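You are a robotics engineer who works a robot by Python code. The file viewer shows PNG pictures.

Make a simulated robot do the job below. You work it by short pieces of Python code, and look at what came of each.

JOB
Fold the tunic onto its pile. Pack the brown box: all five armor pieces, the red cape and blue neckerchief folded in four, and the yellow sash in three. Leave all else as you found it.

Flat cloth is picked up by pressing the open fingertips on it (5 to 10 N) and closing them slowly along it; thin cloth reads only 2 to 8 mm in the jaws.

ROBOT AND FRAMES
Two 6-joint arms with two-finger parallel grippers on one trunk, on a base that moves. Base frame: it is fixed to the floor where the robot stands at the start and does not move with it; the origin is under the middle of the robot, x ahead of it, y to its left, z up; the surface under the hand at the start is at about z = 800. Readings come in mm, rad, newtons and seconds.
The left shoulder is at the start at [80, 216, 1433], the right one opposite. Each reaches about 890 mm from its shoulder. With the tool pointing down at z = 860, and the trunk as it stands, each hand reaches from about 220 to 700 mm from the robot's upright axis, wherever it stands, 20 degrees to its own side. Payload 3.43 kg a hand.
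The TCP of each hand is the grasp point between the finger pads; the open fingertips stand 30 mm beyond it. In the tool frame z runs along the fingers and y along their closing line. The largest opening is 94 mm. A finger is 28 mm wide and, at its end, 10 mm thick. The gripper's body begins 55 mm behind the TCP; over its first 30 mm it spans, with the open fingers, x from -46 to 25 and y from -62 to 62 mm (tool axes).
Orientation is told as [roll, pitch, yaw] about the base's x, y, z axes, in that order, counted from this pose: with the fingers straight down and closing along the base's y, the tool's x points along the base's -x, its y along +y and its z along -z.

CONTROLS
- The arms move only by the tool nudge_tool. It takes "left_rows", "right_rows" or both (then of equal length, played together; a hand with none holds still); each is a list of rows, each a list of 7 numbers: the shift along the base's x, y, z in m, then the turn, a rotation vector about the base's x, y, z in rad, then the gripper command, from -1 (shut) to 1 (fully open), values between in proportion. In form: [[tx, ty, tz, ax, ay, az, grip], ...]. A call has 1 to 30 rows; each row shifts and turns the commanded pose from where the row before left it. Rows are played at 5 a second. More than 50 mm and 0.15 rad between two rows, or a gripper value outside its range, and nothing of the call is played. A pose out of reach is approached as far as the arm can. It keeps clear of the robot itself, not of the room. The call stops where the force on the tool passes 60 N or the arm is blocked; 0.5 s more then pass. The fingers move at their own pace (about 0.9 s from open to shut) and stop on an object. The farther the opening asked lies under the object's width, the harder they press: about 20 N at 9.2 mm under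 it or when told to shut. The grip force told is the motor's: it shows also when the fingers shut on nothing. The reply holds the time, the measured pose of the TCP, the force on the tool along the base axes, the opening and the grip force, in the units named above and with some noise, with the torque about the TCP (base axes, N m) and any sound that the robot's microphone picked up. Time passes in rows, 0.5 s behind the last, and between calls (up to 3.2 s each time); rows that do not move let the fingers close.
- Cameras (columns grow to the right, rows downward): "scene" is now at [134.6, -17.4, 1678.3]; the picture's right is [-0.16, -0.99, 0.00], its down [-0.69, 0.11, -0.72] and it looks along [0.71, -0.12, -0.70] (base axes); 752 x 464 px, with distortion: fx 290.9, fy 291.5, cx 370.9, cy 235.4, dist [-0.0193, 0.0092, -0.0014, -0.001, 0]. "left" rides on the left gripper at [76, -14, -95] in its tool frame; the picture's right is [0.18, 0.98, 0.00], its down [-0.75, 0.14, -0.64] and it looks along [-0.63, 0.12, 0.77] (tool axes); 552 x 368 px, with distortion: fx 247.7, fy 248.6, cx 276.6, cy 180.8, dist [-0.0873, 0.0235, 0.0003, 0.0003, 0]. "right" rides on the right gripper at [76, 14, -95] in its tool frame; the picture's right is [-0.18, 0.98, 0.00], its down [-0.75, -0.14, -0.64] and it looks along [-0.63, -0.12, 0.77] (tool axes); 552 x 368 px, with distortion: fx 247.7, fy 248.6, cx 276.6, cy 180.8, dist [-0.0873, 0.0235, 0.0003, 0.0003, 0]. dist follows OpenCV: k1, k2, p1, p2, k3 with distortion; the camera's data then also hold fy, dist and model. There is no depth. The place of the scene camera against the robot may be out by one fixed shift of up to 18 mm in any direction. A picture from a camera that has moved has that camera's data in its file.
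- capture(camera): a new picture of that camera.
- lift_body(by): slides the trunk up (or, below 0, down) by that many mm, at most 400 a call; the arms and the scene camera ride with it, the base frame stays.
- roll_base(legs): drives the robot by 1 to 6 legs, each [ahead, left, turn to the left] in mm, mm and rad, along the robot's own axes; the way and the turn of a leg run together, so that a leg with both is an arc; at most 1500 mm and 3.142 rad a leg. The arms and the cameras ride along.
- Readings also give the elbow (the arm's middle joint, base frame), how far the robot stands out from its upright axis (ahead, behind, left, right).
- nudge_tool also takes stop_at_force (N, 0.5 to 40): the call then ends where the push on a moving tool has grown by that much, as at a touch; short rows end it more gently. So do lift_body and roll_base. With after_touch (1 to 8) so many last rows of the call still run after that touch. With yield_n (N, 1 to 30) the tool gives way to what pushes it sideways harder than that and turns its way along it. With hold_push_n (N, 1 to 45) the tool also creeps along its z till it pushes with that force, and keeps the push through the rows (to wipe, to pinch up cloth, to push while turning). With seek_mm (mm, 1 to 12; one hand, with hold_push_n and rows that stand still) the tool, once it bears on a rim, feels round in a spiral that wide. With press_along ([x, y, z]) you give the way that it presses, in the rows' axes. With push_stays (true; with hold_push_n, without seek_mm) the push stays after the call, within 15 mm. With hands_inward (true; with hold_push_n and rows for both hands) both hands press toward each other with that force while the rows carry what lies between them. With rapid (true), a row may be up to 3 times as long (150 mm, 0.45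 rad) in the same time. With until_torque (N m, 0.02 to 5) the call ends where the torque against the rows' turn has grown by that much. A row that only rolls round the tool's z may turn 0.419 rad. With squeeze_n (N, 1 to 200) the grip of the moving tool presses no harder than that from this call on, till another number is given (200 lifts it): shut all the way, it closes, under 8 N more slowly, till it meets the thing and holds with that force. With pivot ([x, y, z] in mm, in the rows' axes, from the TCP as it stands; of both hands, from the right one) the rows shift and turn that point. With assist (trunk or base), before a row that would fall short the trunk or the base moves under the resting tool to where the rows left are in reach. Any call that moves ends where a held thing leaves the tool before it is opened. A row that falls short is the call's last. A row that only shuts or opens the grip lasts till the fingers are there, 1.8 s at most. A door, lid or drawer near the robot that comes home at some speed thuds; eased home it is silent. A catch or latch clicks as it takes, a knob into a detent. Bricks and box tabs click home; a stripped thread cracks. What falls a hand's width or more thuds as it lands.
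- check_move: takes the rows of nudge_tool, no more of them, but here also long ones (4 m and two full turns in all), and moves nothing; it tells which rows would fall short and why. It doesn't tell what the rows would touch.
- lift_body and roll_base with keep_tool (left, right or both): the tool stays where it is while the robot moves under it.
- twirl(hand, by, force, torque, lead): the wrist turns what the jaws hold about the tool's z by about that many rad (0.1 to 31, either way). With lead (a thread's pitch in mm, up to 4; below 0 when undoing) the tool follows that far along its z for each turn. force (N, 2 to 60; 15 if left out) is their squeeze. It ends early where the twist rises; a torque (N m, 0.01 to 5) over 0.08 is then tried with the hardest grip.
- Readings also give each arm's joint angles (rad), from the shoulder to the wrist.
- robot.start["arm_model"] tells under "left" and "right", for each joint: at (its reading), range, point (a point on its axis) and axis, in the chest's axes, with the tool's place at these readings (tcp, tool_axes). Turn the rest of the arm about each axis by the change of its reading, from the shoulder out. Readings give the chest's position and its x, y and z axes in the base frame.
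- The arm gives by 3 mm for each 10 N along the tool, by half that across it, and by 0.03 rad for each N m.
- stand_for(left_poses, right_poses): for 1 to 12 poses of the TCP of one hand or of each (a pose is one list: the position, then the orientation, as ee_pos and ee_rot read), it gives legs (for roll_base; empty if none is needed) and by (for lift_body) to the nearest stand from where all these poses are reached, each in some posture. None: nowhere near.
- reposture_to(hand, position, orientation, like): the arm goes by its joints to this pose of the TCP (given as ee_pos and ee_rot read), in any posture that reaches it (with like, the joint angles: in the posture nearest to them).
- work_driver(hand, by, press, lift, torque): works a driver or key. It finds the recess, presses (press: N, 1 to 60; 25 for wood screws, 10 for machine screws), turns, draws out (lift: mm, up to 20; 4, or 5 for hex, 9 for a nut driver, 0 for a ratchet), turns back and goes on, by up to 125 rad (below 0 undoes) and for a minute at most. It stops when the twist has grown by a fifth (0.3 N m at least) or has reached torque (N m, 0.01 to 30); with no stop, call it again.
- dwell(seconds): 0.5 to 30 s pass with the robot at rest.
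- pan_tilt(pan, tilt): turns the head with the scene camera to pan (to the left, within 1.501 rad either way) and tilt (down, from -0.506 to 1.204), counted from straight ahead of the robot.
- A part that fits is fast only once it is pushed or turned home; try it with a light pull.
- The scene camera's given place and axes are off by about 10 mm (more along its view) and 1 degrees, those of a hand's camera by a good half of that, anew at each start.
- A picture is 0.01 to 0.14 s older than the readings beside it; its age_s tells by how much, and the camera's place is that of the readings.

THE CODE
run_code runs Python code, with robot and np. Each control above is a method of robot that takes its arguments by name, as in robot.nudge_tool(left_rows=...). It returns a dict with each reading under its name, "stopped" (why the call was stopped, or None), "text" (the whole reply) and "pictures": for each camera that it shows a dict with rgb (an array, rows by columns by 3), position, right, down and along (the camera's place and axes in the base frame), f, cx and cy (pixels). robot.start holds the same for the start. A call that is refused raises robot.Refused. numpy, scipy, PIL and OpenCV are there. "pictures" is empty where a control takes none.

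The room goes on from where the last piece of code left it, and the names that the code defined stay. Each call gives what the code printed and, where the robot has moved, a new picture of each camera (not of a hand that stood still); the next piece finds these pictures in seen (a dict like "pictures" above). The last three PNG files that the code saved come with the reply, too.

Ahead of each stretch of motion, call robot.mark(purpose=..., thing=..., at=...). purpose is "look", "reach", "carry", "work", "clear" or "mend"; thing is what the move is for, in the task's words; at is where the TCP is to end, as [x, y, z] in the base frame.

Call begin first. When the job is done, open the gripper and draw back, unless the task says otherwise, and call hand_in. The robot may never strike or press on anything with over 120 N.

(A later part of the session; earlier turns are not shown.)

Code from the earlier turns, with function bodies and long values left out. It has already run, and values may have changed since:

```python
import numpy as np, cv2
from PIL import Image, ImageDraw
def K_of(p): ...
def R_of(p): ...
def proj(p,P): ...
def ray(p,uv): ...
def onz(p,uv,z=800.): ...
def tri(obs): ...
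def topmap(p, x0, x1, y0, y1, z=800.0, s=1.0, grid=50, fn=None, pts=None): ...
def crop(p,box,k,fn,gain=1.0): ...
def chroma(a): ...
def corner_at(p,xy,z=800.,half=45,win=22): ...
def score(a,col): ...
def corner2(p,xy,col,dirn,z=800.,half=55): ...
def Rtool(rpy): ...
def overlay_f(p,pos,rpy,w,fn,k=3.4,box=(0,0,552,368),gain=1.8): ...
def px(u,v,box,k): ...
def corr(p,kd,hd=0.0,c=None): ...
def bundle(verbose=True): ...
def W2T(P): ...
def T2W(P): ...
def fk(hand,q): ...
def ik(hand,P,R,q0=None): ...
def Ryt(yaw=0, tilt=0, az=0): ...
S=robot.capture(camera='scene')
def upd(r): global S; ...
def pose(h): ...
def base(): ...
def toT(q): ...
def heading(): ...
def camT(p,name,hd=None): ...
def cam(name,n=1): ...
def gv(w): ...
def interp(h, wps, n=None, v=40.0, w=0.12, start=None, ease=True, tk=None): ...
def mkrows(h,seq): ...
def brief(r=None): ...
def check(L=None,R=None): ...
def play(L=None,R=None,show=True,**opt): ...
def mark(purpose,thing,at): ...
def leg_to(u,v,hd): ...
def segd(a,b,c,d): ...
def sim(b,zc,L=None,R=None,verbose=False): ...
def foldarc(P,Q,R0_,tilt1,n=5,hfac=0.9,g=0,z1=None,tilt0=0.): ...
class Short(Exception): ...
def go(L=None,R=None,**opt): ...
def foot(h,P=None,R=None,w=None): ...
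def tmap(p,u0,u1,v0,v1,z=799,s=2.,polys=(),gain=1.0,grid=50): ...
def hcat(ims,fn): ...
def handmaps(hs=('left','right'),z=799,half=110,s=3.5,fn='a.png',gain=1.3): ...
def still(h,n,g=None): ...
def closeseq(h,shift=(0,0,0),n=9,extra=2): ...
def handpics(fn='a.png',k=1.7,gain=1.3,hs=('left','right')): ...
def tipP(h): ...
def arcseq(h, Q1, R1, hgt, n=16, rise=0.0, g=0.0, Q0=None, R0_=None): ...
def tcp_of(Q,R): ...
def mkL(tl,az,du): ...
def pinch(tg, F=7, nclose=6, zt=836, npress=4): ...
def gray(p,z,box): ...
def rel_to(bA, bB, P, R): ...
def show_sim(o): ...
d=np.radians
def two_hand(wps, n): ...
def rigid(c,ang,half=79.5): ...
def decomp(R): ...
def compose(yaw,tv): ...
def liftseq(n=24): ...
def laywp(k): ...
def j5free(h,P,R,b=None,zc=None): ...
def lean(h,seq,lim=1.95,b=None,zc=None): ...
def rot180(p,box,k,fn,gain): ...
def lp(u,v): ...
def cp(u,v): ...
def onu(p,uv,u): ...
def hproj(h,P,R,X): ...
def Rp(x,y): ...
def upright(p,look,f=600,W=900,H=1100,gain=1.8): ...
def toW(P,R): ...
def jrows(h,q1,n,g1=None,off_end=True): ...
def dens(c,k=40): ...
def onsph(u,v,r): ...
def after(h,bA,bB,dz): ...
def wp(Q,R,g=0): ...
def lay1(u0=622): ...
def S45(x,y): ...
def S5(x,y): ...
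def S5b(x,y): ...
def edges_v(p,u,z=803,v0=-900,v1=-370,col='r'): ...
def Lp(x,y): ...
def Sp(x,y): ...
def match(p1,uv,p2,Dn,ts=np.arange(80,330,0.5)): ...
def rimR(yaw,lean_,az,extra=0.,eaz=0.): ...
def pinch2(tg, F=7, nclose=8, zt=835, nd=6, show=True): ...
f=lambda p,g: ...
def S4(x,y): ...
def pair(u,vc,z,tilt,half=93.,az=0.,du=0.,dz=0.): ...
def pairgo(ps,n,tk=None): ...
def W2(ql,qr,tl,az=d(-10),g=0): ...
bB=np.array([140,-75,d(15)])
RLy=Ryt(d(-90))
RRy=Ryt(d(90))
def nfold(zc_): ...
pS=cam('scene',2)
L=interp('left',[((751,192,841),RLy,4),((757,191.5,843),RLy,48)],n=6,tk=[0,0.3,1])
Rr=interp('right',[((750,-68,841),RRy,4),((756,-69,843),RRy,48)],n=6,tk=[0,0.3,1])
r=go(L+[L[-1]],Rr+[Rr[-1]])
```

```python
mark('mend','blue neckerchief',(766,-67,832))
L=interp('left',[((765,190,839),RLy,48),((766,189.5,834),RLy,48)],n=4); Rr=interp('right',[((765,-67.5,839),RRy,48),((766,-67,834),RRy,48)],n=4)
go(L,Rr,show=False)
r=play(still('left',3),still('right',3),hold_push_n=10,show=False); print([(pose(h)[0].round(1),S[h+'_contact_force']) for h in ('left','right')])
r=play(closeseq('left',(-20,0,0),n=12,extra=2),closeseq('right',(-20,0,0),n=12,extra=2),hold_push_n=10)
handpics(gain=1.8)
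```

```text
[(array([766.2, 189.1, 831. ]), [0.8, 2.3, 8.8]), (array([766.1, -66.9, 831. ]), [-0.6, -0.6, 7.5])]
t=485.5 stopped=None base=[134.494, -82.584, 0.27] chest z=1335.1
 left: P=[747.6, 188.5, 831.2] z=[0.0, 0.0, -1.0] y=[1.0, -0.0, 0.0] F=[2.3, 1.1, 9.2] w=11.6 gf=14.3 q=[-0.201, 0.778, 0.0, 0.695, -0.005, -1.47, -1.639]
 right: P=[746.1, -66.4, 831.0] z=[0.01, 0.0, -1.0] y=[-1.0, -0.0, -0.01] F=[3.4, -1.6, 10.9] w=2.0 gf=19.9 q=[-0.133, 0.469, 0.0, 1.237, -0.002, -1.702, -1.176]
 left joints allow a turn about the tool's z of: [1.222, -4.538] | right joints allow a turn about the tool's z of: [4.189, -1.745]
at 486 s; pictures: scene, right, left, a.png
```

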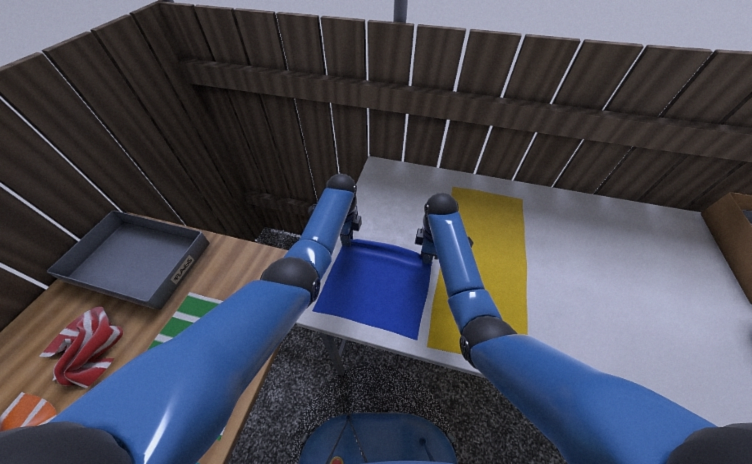

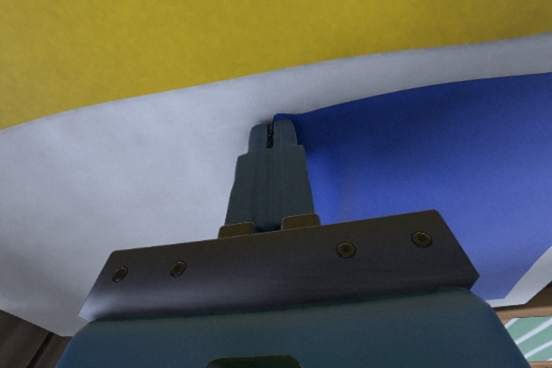

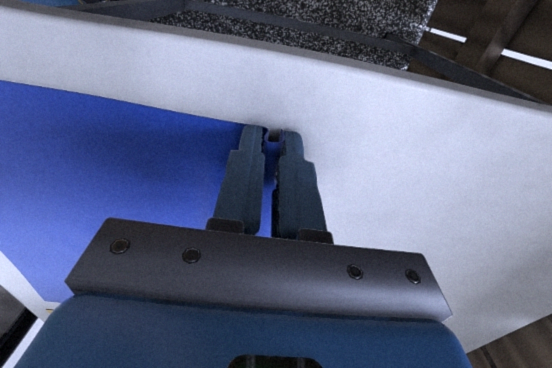

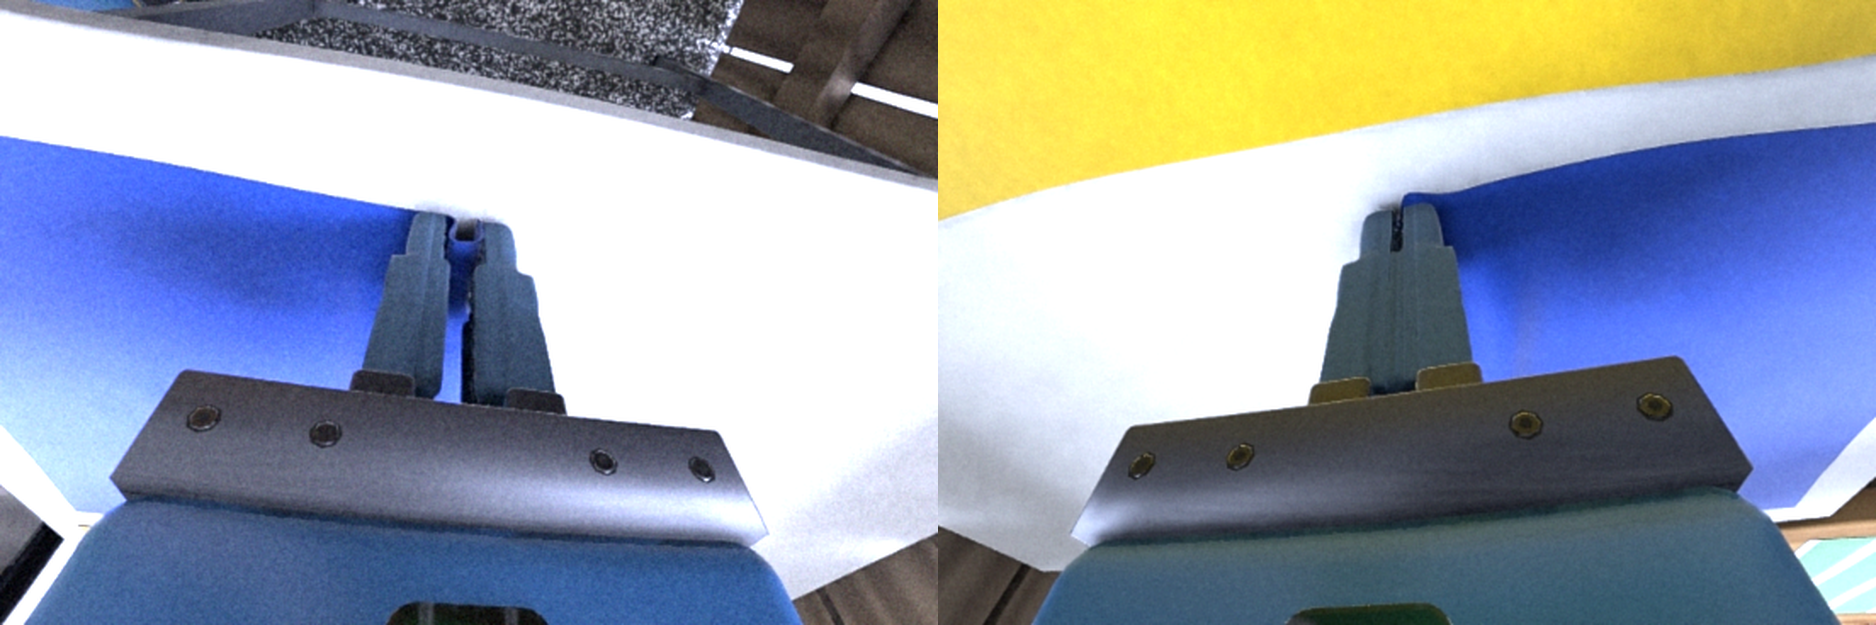

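```python
pS=cam('scene',2); print(onz(pS,[(418.5,338.5),(313.5,309.5)],801).round())
PL,RL=pose('left'); PR,RR=pose('right')
L=[(PL+[0,0,z],RL,0) for z in (2,4,7)]; Rr=[(PR+[0,0,z],RR,0) for z in (2,4,7)]
def W3(u,z,t,dv=0,dur=0): return wp((u,189+dv,z),Ryt(d(-90),t,0)),wp((u+dur,-66.5+dv,z),Ryt(d(90),t,0))
ps=[W3(728,862,0.08),W3(668,905,0.3,2),W3(598,898,0.58,5,-4),W3(548,850,0.85,8,-8)]
tk=[0,0.24,0.5,0.76,1]
L+=interp('left',[p[0] for p in ps],n=14,tk=tk,start=L[-1]); Rr+=interp('right',[p[1] for p in ps],n=14,tk=tk,start=Rr[-1])
show_sim(sim(base(),S['chest position'][2],L,Rr))
mark('work','blue neckerchief',Rr[-1][0])
r=go(L,Rr)
handpics(gain=1.8)
pS=cam('scene',2); crop(pS,(270,220,480,380),5,'b.png',1.7)
```

```text
[[503. -85. 801.]
 [505. 204. 801.]]
err 0.0 0.0 elbow 0.71 2.14 1.25 2.2 j5 -1.78 -1.89 col 220.0 202.0 gap 248.0
t=489.4 stopped=None base=[134.494, -82.584, 0.27] chest z=1335.1
 left: P=[529.4, 197.6, 857.0] z=[0.75, 0.0, -0.66] y=[0.66, -0.0, 0.75] F=[0.9, 1.4, -1.0] w=11.6 gf=13.3 q=[-0.052, -0.367, 0.0, 2.082, 0.202, -0.888, -1.843]
 right: P=[522.9, -58.8, 858.2] z=[0.75, -0.0, -0.66] y=[-0.66, 0.0, -0.75] F=[-0.3, 1.8, 0.9] w=2.0 gf=19.9 q=[-0.859, -0.349, 0.0, 2.073, -0.764, -1.353, -0.417]
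 left joints allow a turn about the tool's z of: [1.047, -4.712] | right joints allow a turn about the tool's z of: [3.316, -2.443]
at 490 s; pictures: scene, right, left, a.png, b.png
```

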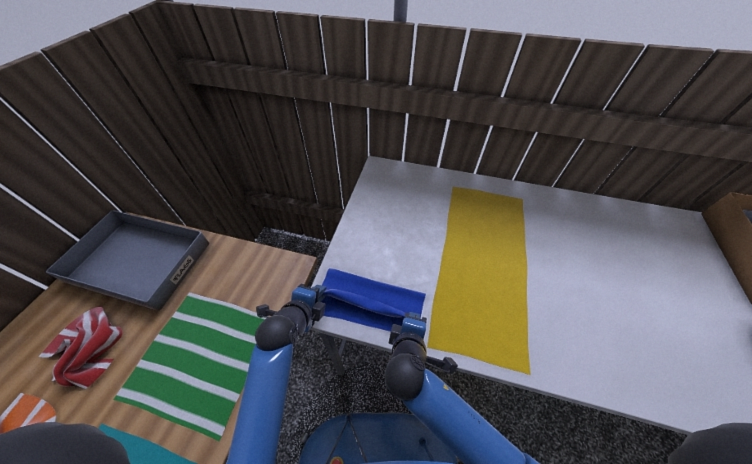

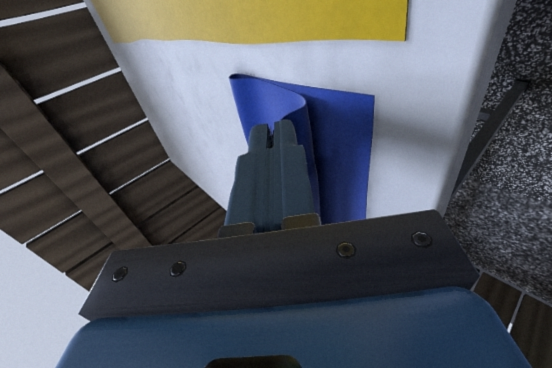

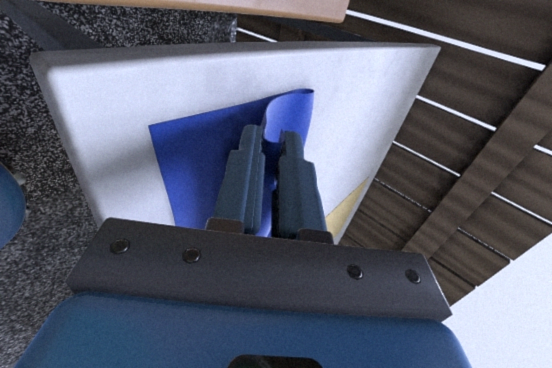

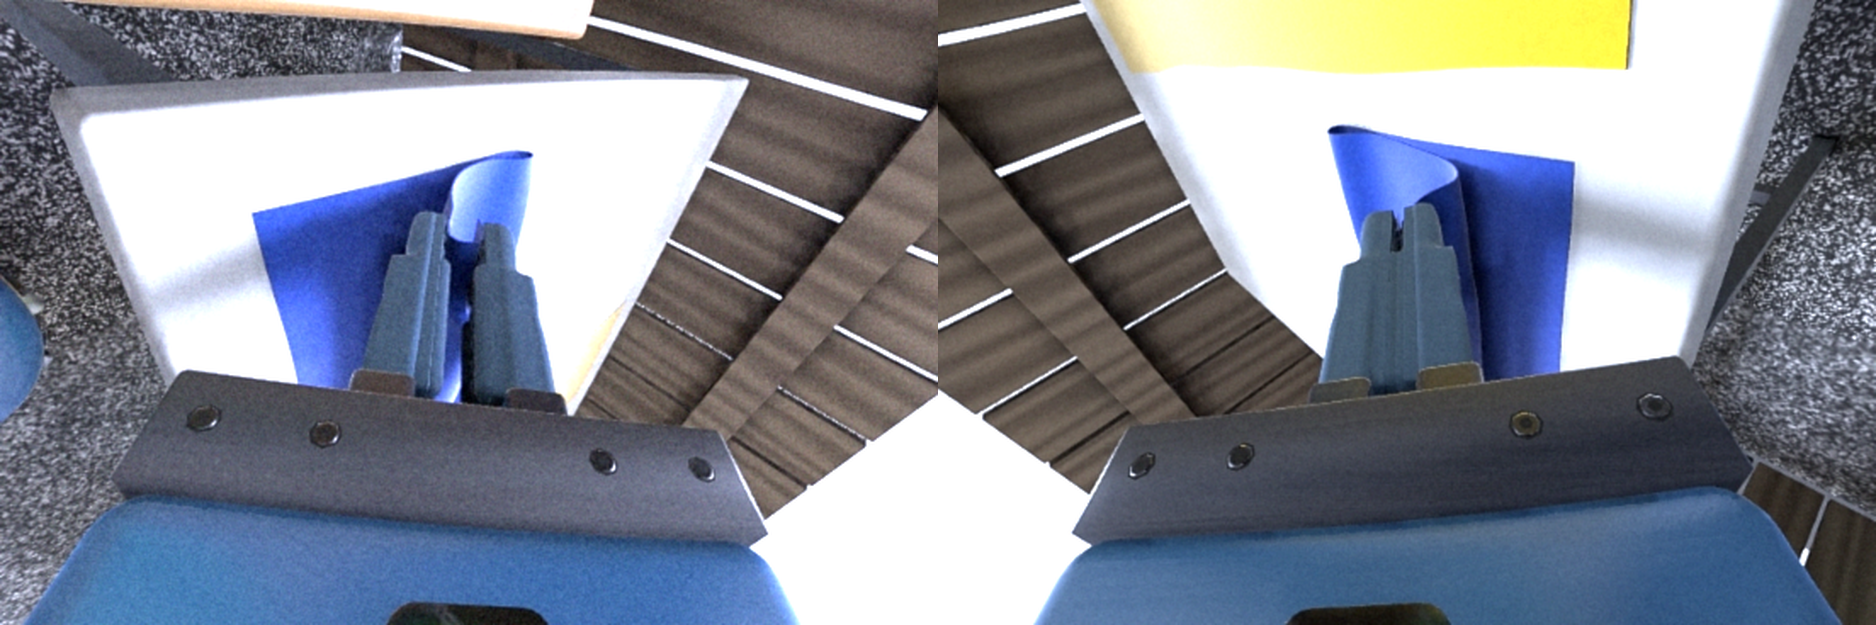

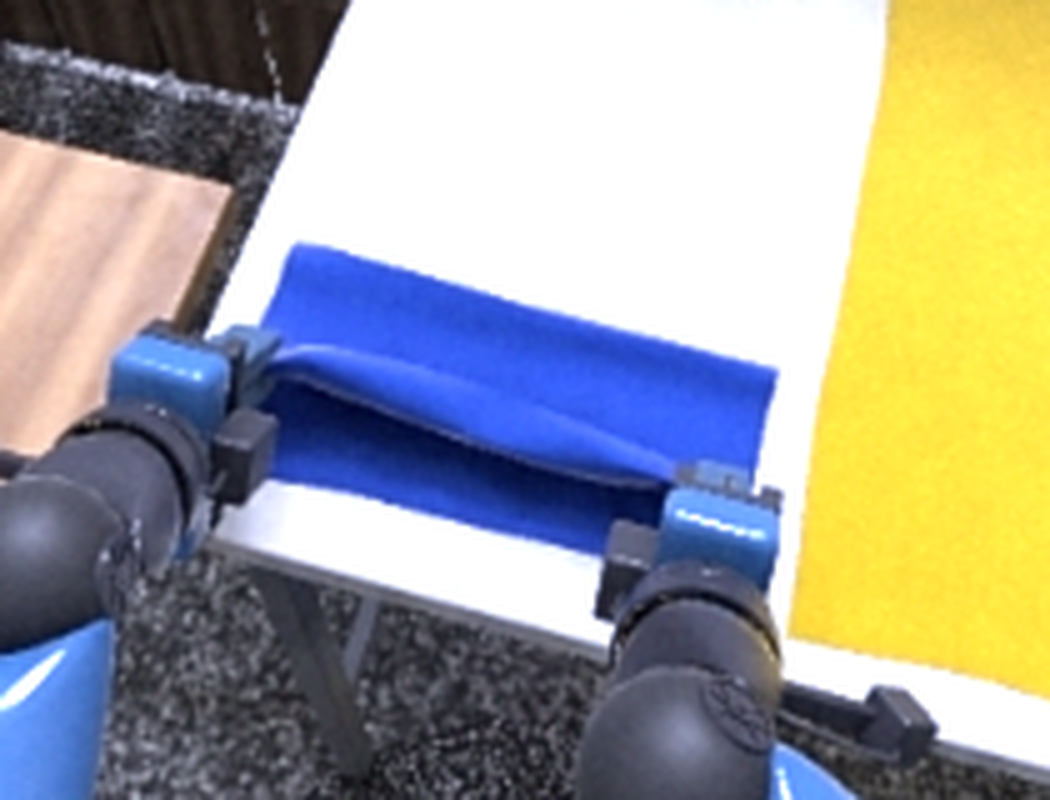

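```python
pL=cam('left',3); pR=cam('right',3); pS=cam('scene',3)
print('L near',onz(pL,[(148.5,125)],801).round(),'R near',onz(pR,[(374.5,95)],801).round())
def S5c(x,y): return (270+x/5-0.5,220+y/5-0.5)
print('folds',tri([(pL,(312.5,91)),(pS,S5c(296,243))]),tri([(pR,(229.5,77)),(pS,S5c(777,371))]))
print(tipP('left'),tipP('right'))
f=lambda p,b_: Image.fromarray(np.clip(p['rgb']*2.2,0,255).astype(np.uint8)).crop(b_).resize((900,750),Image.LANCZOS)
hcat([f(pL,(220,70,340,170)),f(pR,(215,60,335,160))],'a.png')
```

```text
L near [[499. 212. 801.]] R near [[505. -81. 801.]]
folds (array([637.03833984, 208.97353428, 806.00570716]), [array([-1.5,  0.9]), array([-0.3, -0.4])]) (array([626.65749099, -79.99031913, 810.7656752 ]), [array([0.6, 0.7]), array([ 0.3, -0.1])])
[545.90272637 197.65948506 842.44737262] [539.33387359 -58.7658231  843.61437445]
at 490 s; pictures: a.png
```

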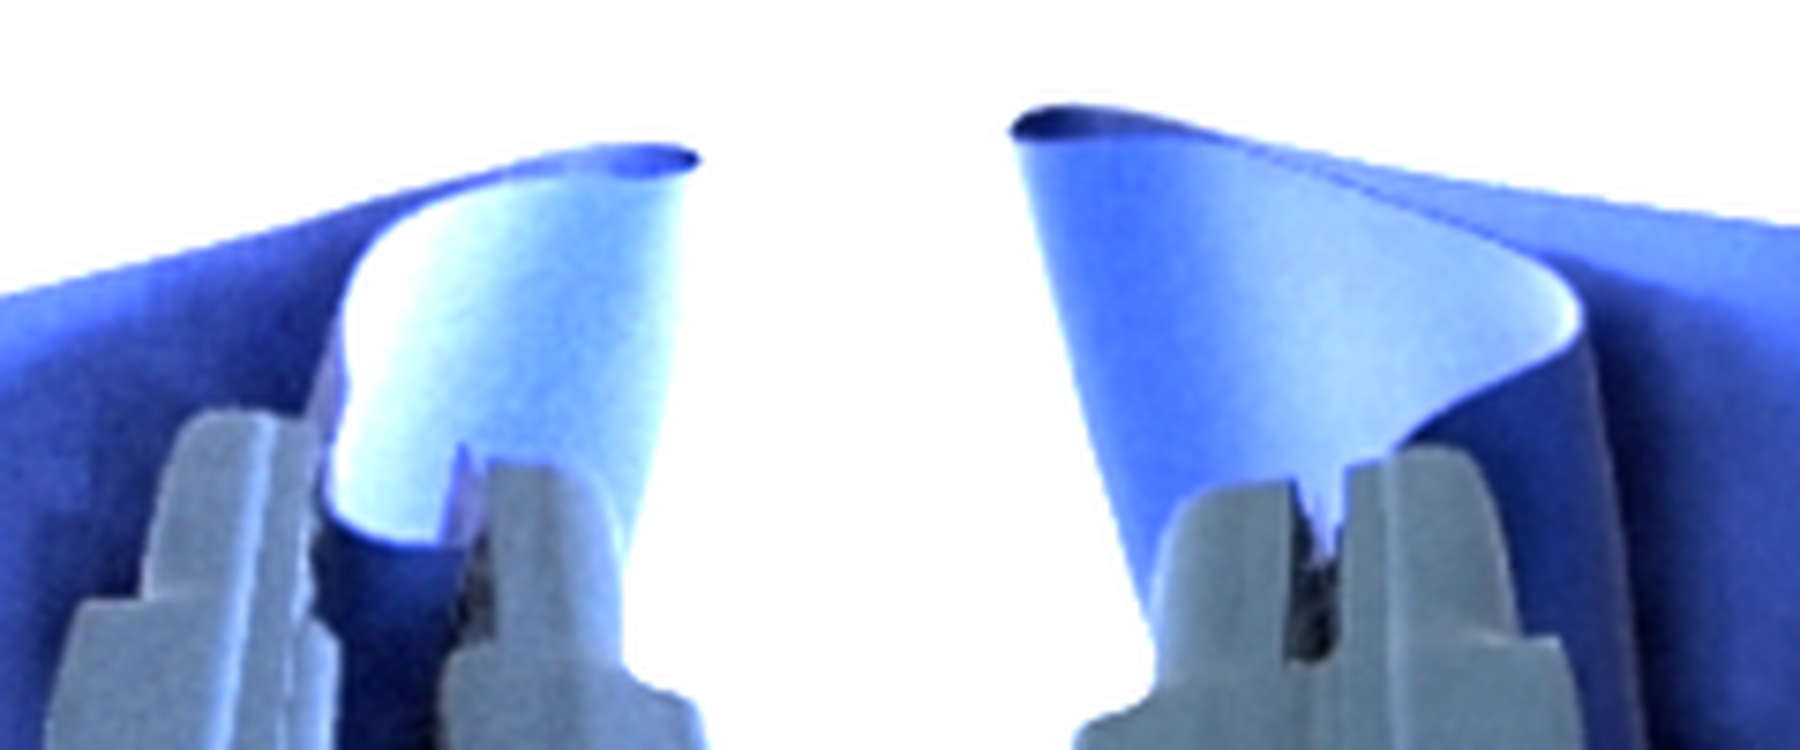

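```python
def onv(p,uv,v):
    dd=ray(p,uv); o=np.array(p['position'],float); t=(np.array(v)-o[1])/dd[:,1]; return o+dd*t[:,None]
pr=np.array([(1010,130),(1040,141),(1150,135),(1250,165),(1400,215),(1530,258),(1580,310),(1560,350),(1480,390),(1400,445),(1340,520)]); pr=np.c_[215+(pr[:,0]-900)/7.5,60+pr[:,1]/7.5]-0.5
X=onv(pR,pr,np.linspace(-80,-74,len(pr))); print(X.round(),np.linalg.norm(np.diff(X,axis=0),axis=1).sum())
pl=np.array([(700,160),(660,178),(540,175),(430,200),(365,255),(342,330),(345,400),(328,480),(350,525),(440,545),(458,445)]); pl=np.c_[220+pl[:,0]/7.5,70+pl[:,1]/7.5]-0.5
X=onv(pL,pl,np.linspace(209,212,len(pl))); print(X.round(),np.linalg.norm(np.diff(X,axis=0),axis=1).sum())
```

```text
[[630. -80. 810.]
 [624. -79. 810.]
 [612. -79. 803.]
 [594. -78. 805.]
 [569. -78. 807.]
 [552. -77. 809.]
 [541. -76. 814.]
 [539. -76. 819.]
 [541. -75. 826.]
 [541. -75. 834.]
 [537. -74. 843.]] 122.55017286762805
[[641. 209. 805.]
 [630. 209. 807.]
 [615. 210. 801.]
 [597. 210. 802.]
 [579. 210. 809.]
 [565. 210. 819.]
 [555. 211. 829.]
 [544. 211. 838.]
 [541. 211. 843.]
 [544. 212. 849.]
 [556. 212. 840.]] 137.94560743753803
at 490 s; pictures: none, as the robot has not moved
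```

```python
def W4(ul,zl,ur,zr,t,dv): return wp((ul,189+dv,zl),Ryt(d(-90),t,0)),wp((ur,-66.5+dv,zr),Ryt(d(90),t,0))
L,Rr=pairgo([W4(580,875,585,882,0.8,7),W4(618,880,638,888,0.75,6),W4(590,853,603,855,0.85,8),W4(556,830,566,830,0.92,10)],14,tk=[0,0.25,0.52,0.78,1])
show_sim(sim(base(),S['chest position'][2],L,Rr))
mark('mend','blue neckerchief',Rr[-1][0])
r=go(L,Rr)
pL=cam('left',3); pR=cam('right',3); pS=cam('scene',3)
handpics(gain=1.8); tmap(pS,440,720,-150,260,z=803,s=2.6,gain=1.6).save('b.png')
```

```text
err 0.0 0.0 elbow 2.0 2.12 1.97 2.15 j5 -1.19 -1.39 col 219.0 205.0 gap 249.0
t=492.8 stopped=None base=[134.394, -82.59, 0.27] chest z=1335.1
 left: P=[538.5, 199.2, 844.2] z=[0.79, 0.0, -0.61] y=[0.61, 0.0, 0.79] F=[2.0, 2.2, -2.1] w=11.6 gf=14.5 q=[-0.044, -0.363, 0.0, 2.007, 0.258, -0.761, -1.897]
 right: P=[549.0, -56.4, 843.4] z=[0.8, -0.0, -0.61] y=[-0.61, 0.0, -0.8] F=[0.0, -0.8, -0.2] w=2.0 gf=19.9 q=[-0.801, -0.321, 0.0, 1.97, -0.833, -1.23, -0.38]
 left joints allow a turn about the tool's z of: [1.047, -4.887] | right joints allow a turn about the tool's z of: [3.316, -2.618]
at 493 s; pictures: scene, right, left, a.png, b.png
```

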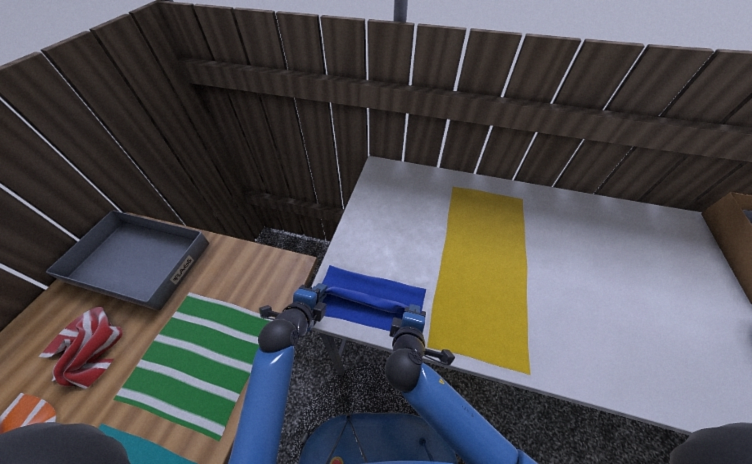

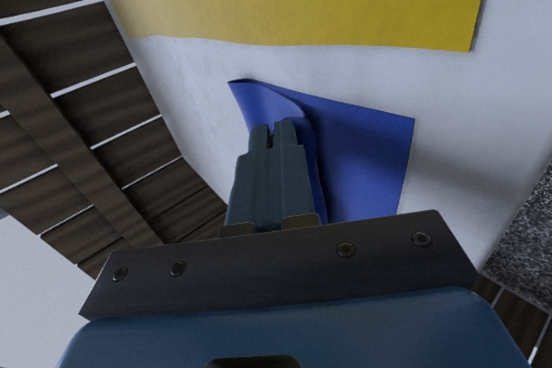

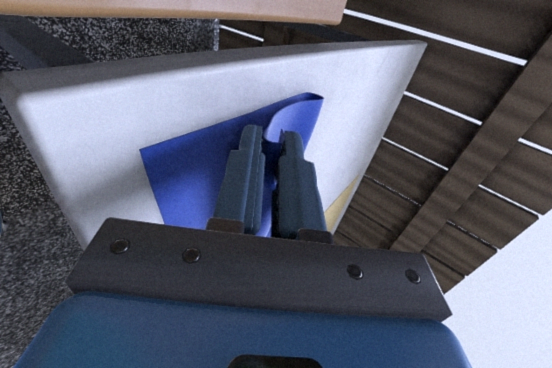

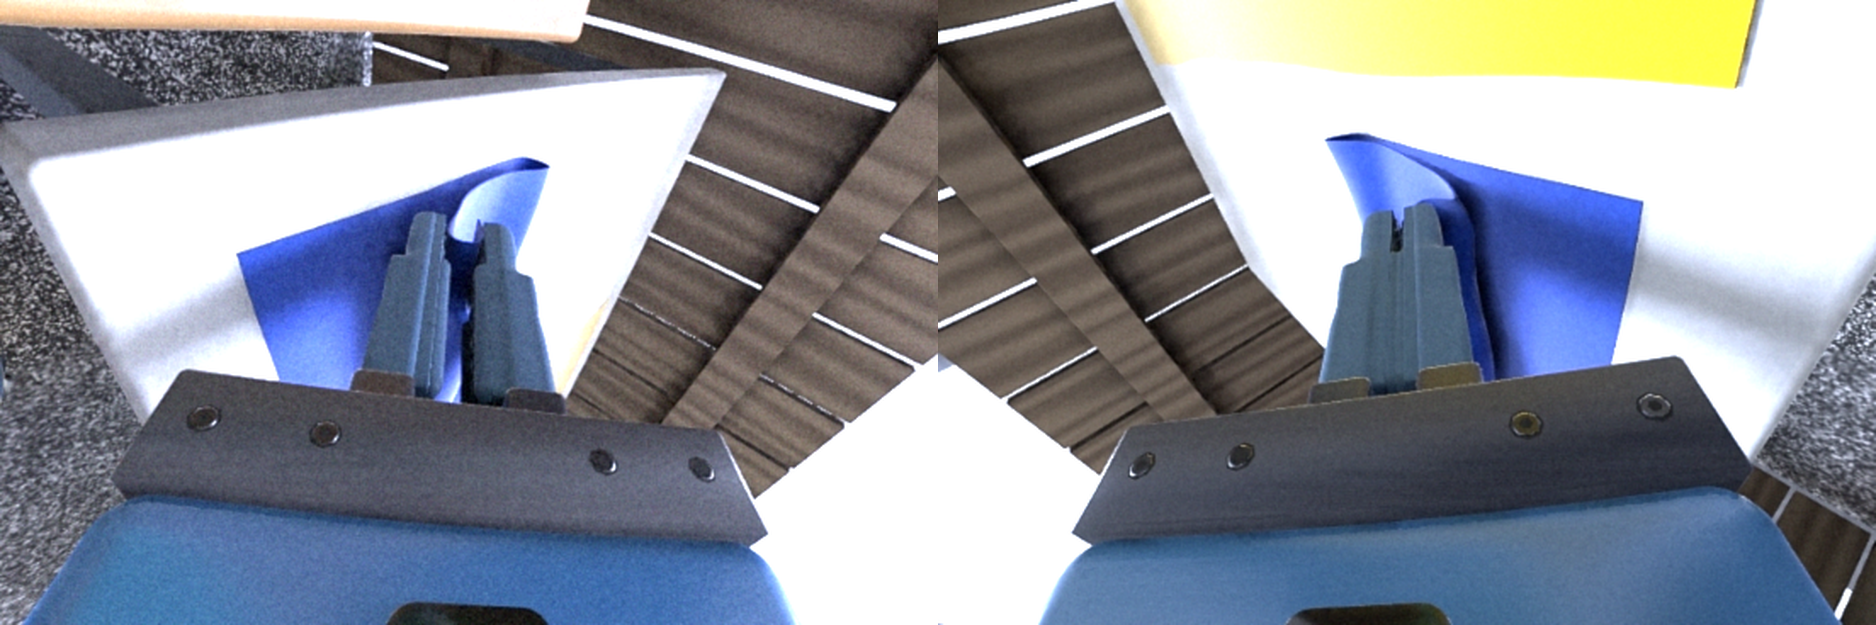

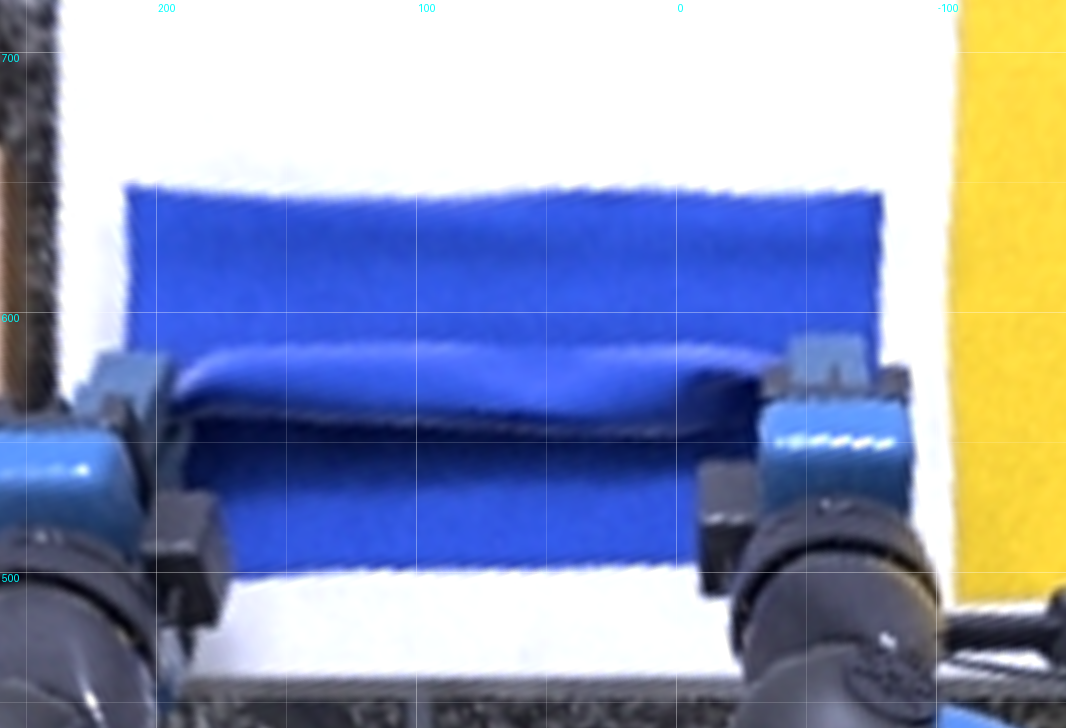

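```python
L,Rr=pairgo([W4(541,822,545,819,0.95,10)],4)
def relseq(last,w0,w1,n=4,hold=2):
    P,R,_=last; up=R[:,1]*np.sign(R[2,1])
    out=[(P+up*(w1-w0)/2*(i+1)/n,R,w0+(w1-w0)*(i+1)/n) for i in range(n)]
    return out+[out[-1]]*hold
L+=relseq(L[-1],11.6,46); Rr+=relseq(Rr[-1],2,46)
L+=interp('left',[(L[-1][0]+[-30,0,6],None,46),(L[-1][0]+[-52,0,30],Ryt(d(-90),0.8,0),46)],n=6,start=L[-1])
Rr+=interp('right',[(Rr[-1][0]+[-30,0,6],None,46),(Rr[-1][0]+[-52,0,30],Ryt(d(90),0.8,0),46)],n=6,start=Rr[-1])
show_sim(sim(base(),S['chest position'][2],L,Rr)); print(check(L,Rr))
```

```text
err 0.0 0.0 elbow 1.99 2.24 1.94 2.18 j5 -1.01 -1.52 col 214.0 186.0 gap 247.0
every row is in reach
at 493 s; pictures: scene
```

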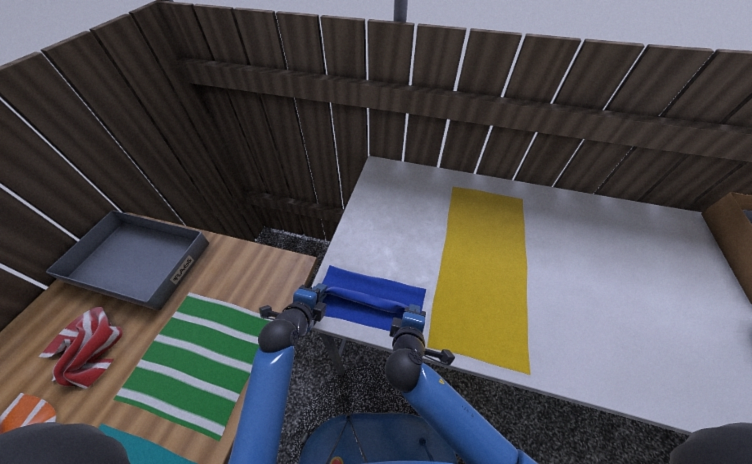

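```python
print(len(L),len(Rr))
print(pose('left')[0],pose('right')[0])
import inspect
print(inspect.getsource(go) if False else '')
mark('work','blue neckerchief',Rr[-1][0]); go(L,Rr)
print(pose('left')[0],pose('right')[0])
```

```text
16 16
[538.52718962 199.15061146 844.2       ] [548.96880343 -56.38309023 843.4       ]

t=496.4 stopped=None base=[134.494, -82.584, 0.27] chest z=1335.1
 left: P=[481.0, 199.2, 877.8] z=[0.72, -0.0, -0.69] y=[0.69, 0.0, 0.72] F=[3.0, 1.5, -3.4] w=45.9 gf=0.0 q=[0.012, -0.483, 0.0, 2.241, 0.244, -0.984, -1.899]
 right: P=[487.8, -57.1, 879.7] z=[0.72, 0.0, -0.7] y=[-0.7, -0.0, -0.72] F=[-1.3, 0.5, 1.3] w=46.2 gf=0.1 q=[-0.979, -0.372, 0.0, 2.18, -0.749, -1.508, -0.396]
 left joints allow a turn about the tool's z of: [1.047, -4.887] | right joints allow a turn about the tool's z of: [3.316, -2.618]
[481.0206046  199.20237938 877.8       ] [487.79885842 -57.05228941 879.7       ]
at 496 s; pictures: scene, right, left
```

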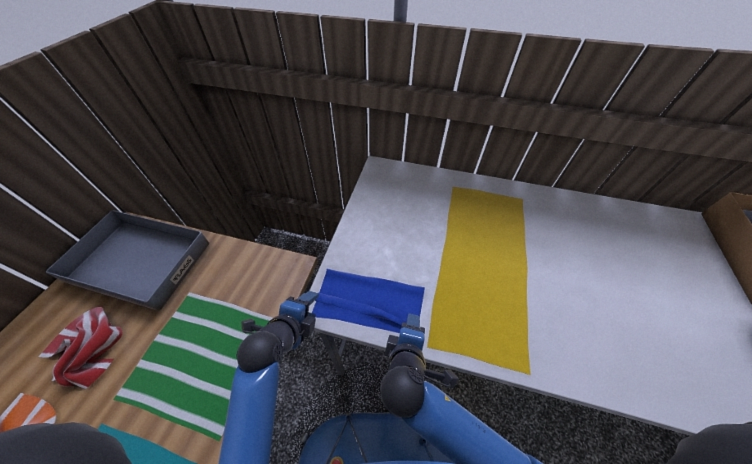

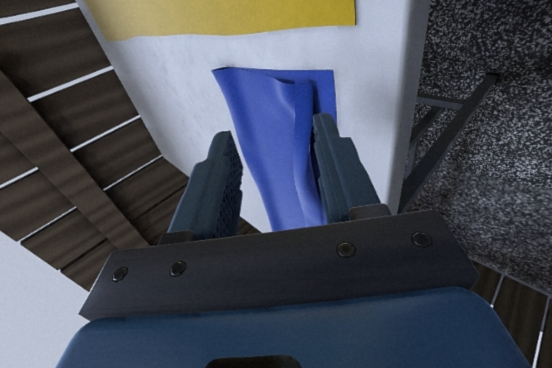

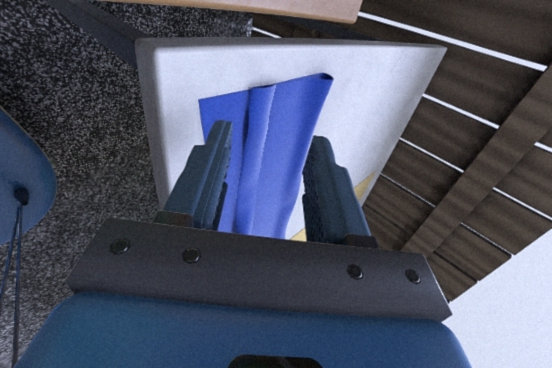

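```python
import inspect
ps=cam('scene',4); pl=cam('left',4); pr=cam('right',4)
crop(pl,(170,50,370,250),5,'a.png',1.2)
crop(pr,(180,50,380,250),5,'b.png',1.2)
crop(ps,(290,250,450,360),6,'c.png',1.8)
```

```text
at 496 s; pictures: a.png, b.png, c.png
```

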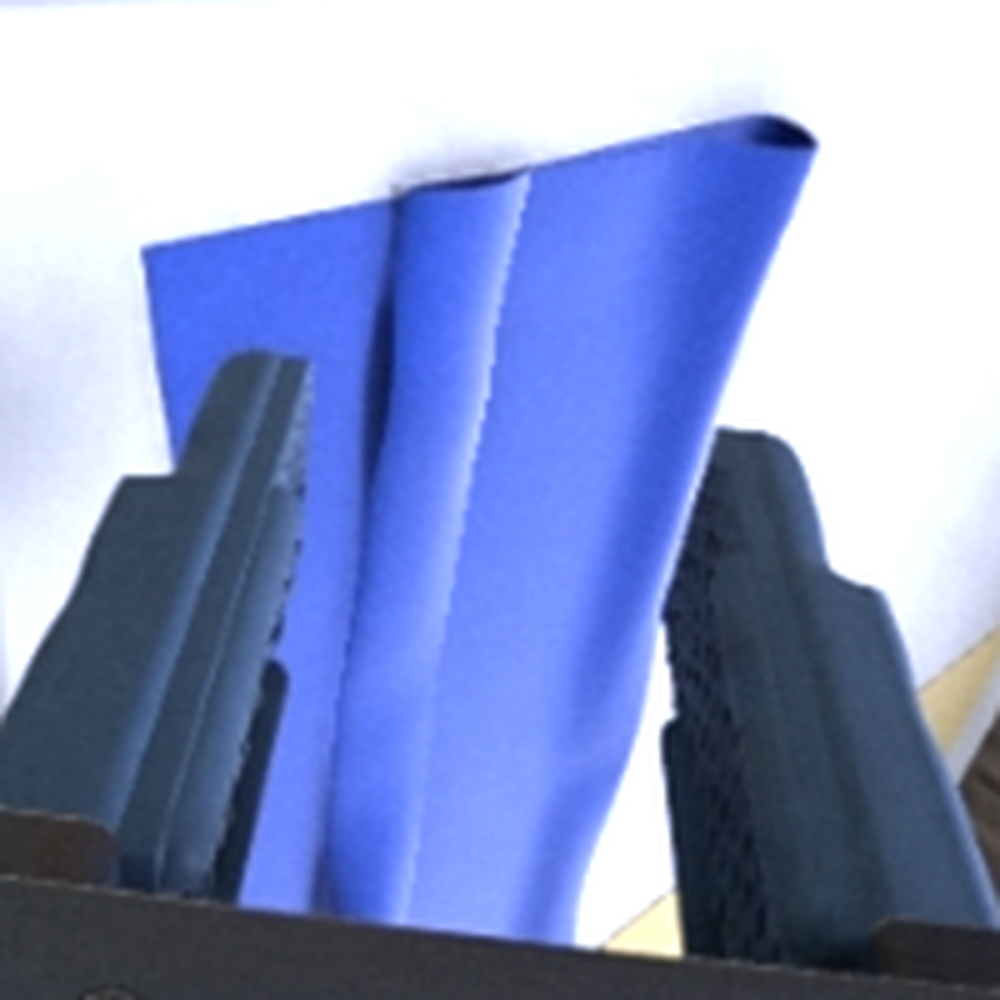

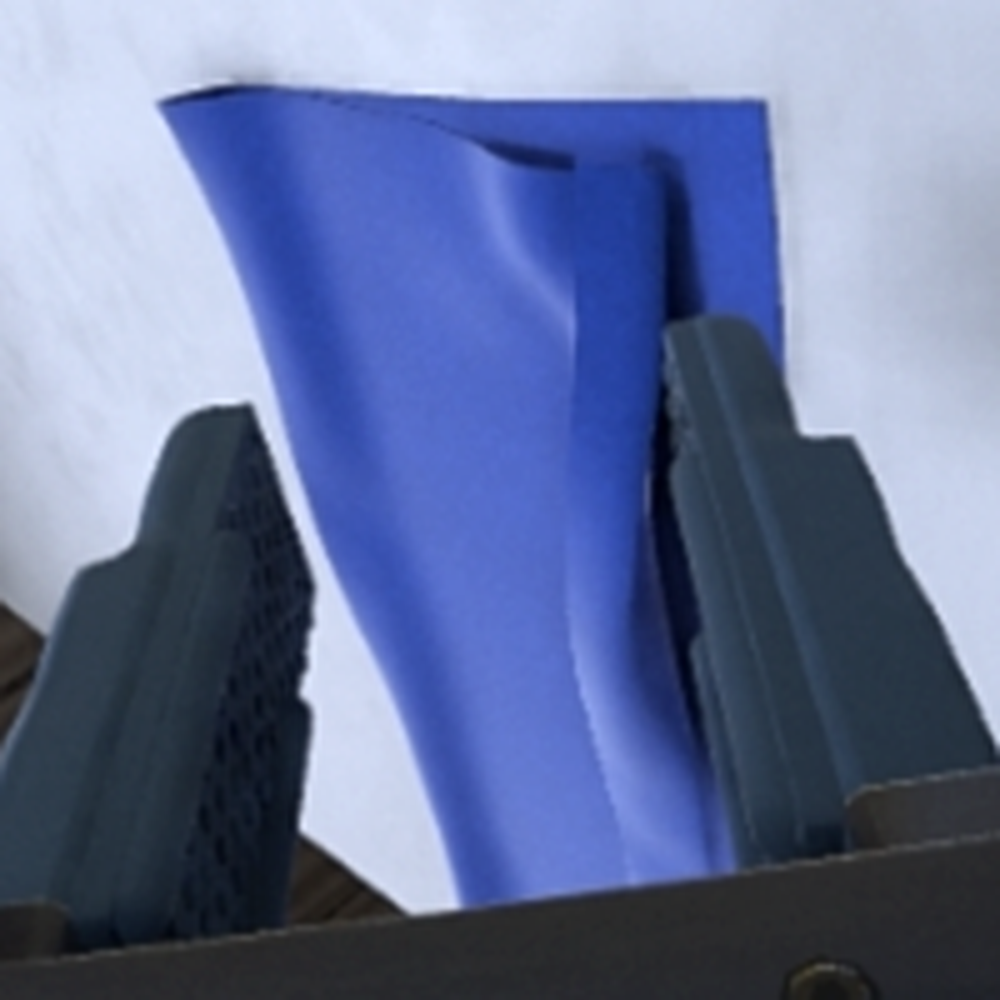

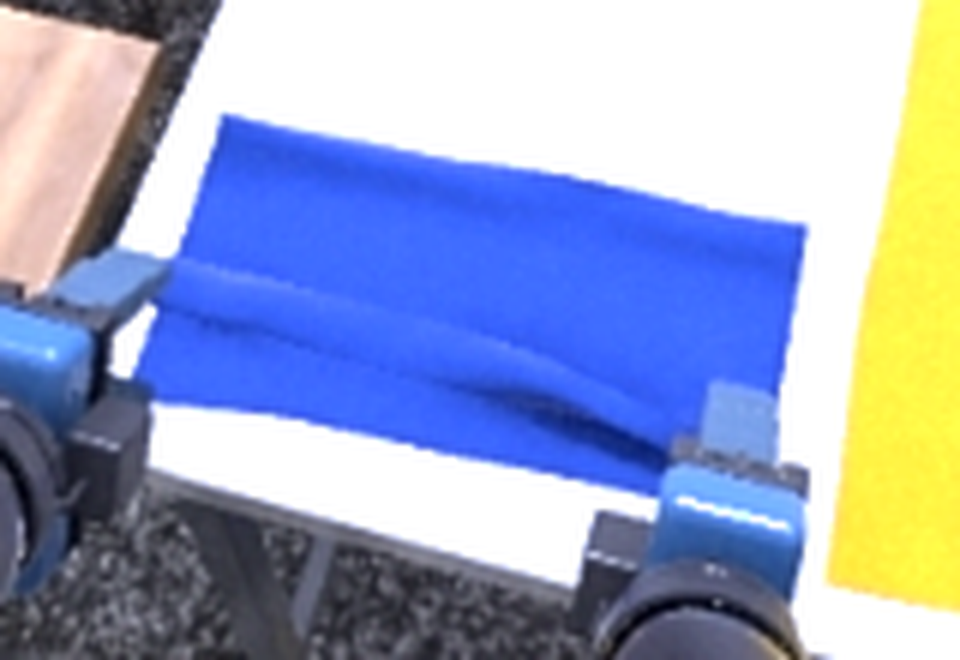

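```python
im1=tmap(pl,460,690,60,250,z=803,s=4,gain=1.1,grid=25)
im2=tmap(pr,460,690,-120,70,z=803,s=4,gain=1.1,grid=25)
im3=tmap(ps,460,690,-120,250,z=803,s=3,gain=1.6,grid=25)
print(type(im1))
hcat([im1,im2],'a.png'); hcat([im3],'b.png')
for nm,p,pts in [('L',pl,[(170+145/5,50+248/5),(170+398/5,50+190/5),(170+528/5,50+172/5),(170+817/5,50+147/5),(170+760/5,50+115/5)]),
                 ('R',pr,[(180+765/5,50+100/5),(180+665/5,50+157/5),(180+575/5,50+160/5),(180+160/5,50+103/5),(180+240/5,50+87/5)])]:
    for q in pts:
        print(nm,q,[np.round(onz(p,q,z),0) for z in (801,810,820)])
print(pl['position'],pr['position'])
```

```text
<class 'PIL.Image.Image'>
L (199.0, 99.6) [array([[491., 210., 801.]]), array([[486., 214., 810.]]), array([[479., 219., 820.]])]
L (249.6, 88.0) [array([[535., 212., 801.]]), array([[527., 216., 810.]]), array([[517., 221., 820.]])]
L (275.6, 84.4) [array([[564., 211., 801.]]), array([[554., 216., 810.]]), array([[542., 221., 820.]])]
L (333.4, 79.4) [array([[659., 207., 801.]]), array([[642., 211., 810.]]), array([[624., 217., 820.]])]
L (322.0, 73.0) [array([[632., 216., 801.]]), array([[617., 220., 810.]]), array([[600., 224., 820.]])]
R (333.0, 70.0) [array([[508., -81., 801.]]), array([[502., -84., 810.]]), array([[494., -88., 820.]])]
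R (313.0, 81.4) [array([[526., -71., 801.]]), array([[518., -75., 810.]]), array([[510., -80., 820.]])]
R (295.0, 82.0) [array([[544., -69., 801.]]), array([[535., -73., 810.]]), array([[525., -78., 820.]])]
R (212.0, 70.6) [array([[667., -69., 801.]]), array([[649., -73., 810.]]), array([[630., -78., 820.]])]
R (228.0, 67.4) [array([[632., -74., 801.]]), array([[617., -78., 810.]]), array([[601., -83., 820.]])]
[405.4177418  278.48540417 937.13836448] [ 409.51933965 -133.78281672  935.26197974]
at 496 s; pictures: a.png, b.png
```

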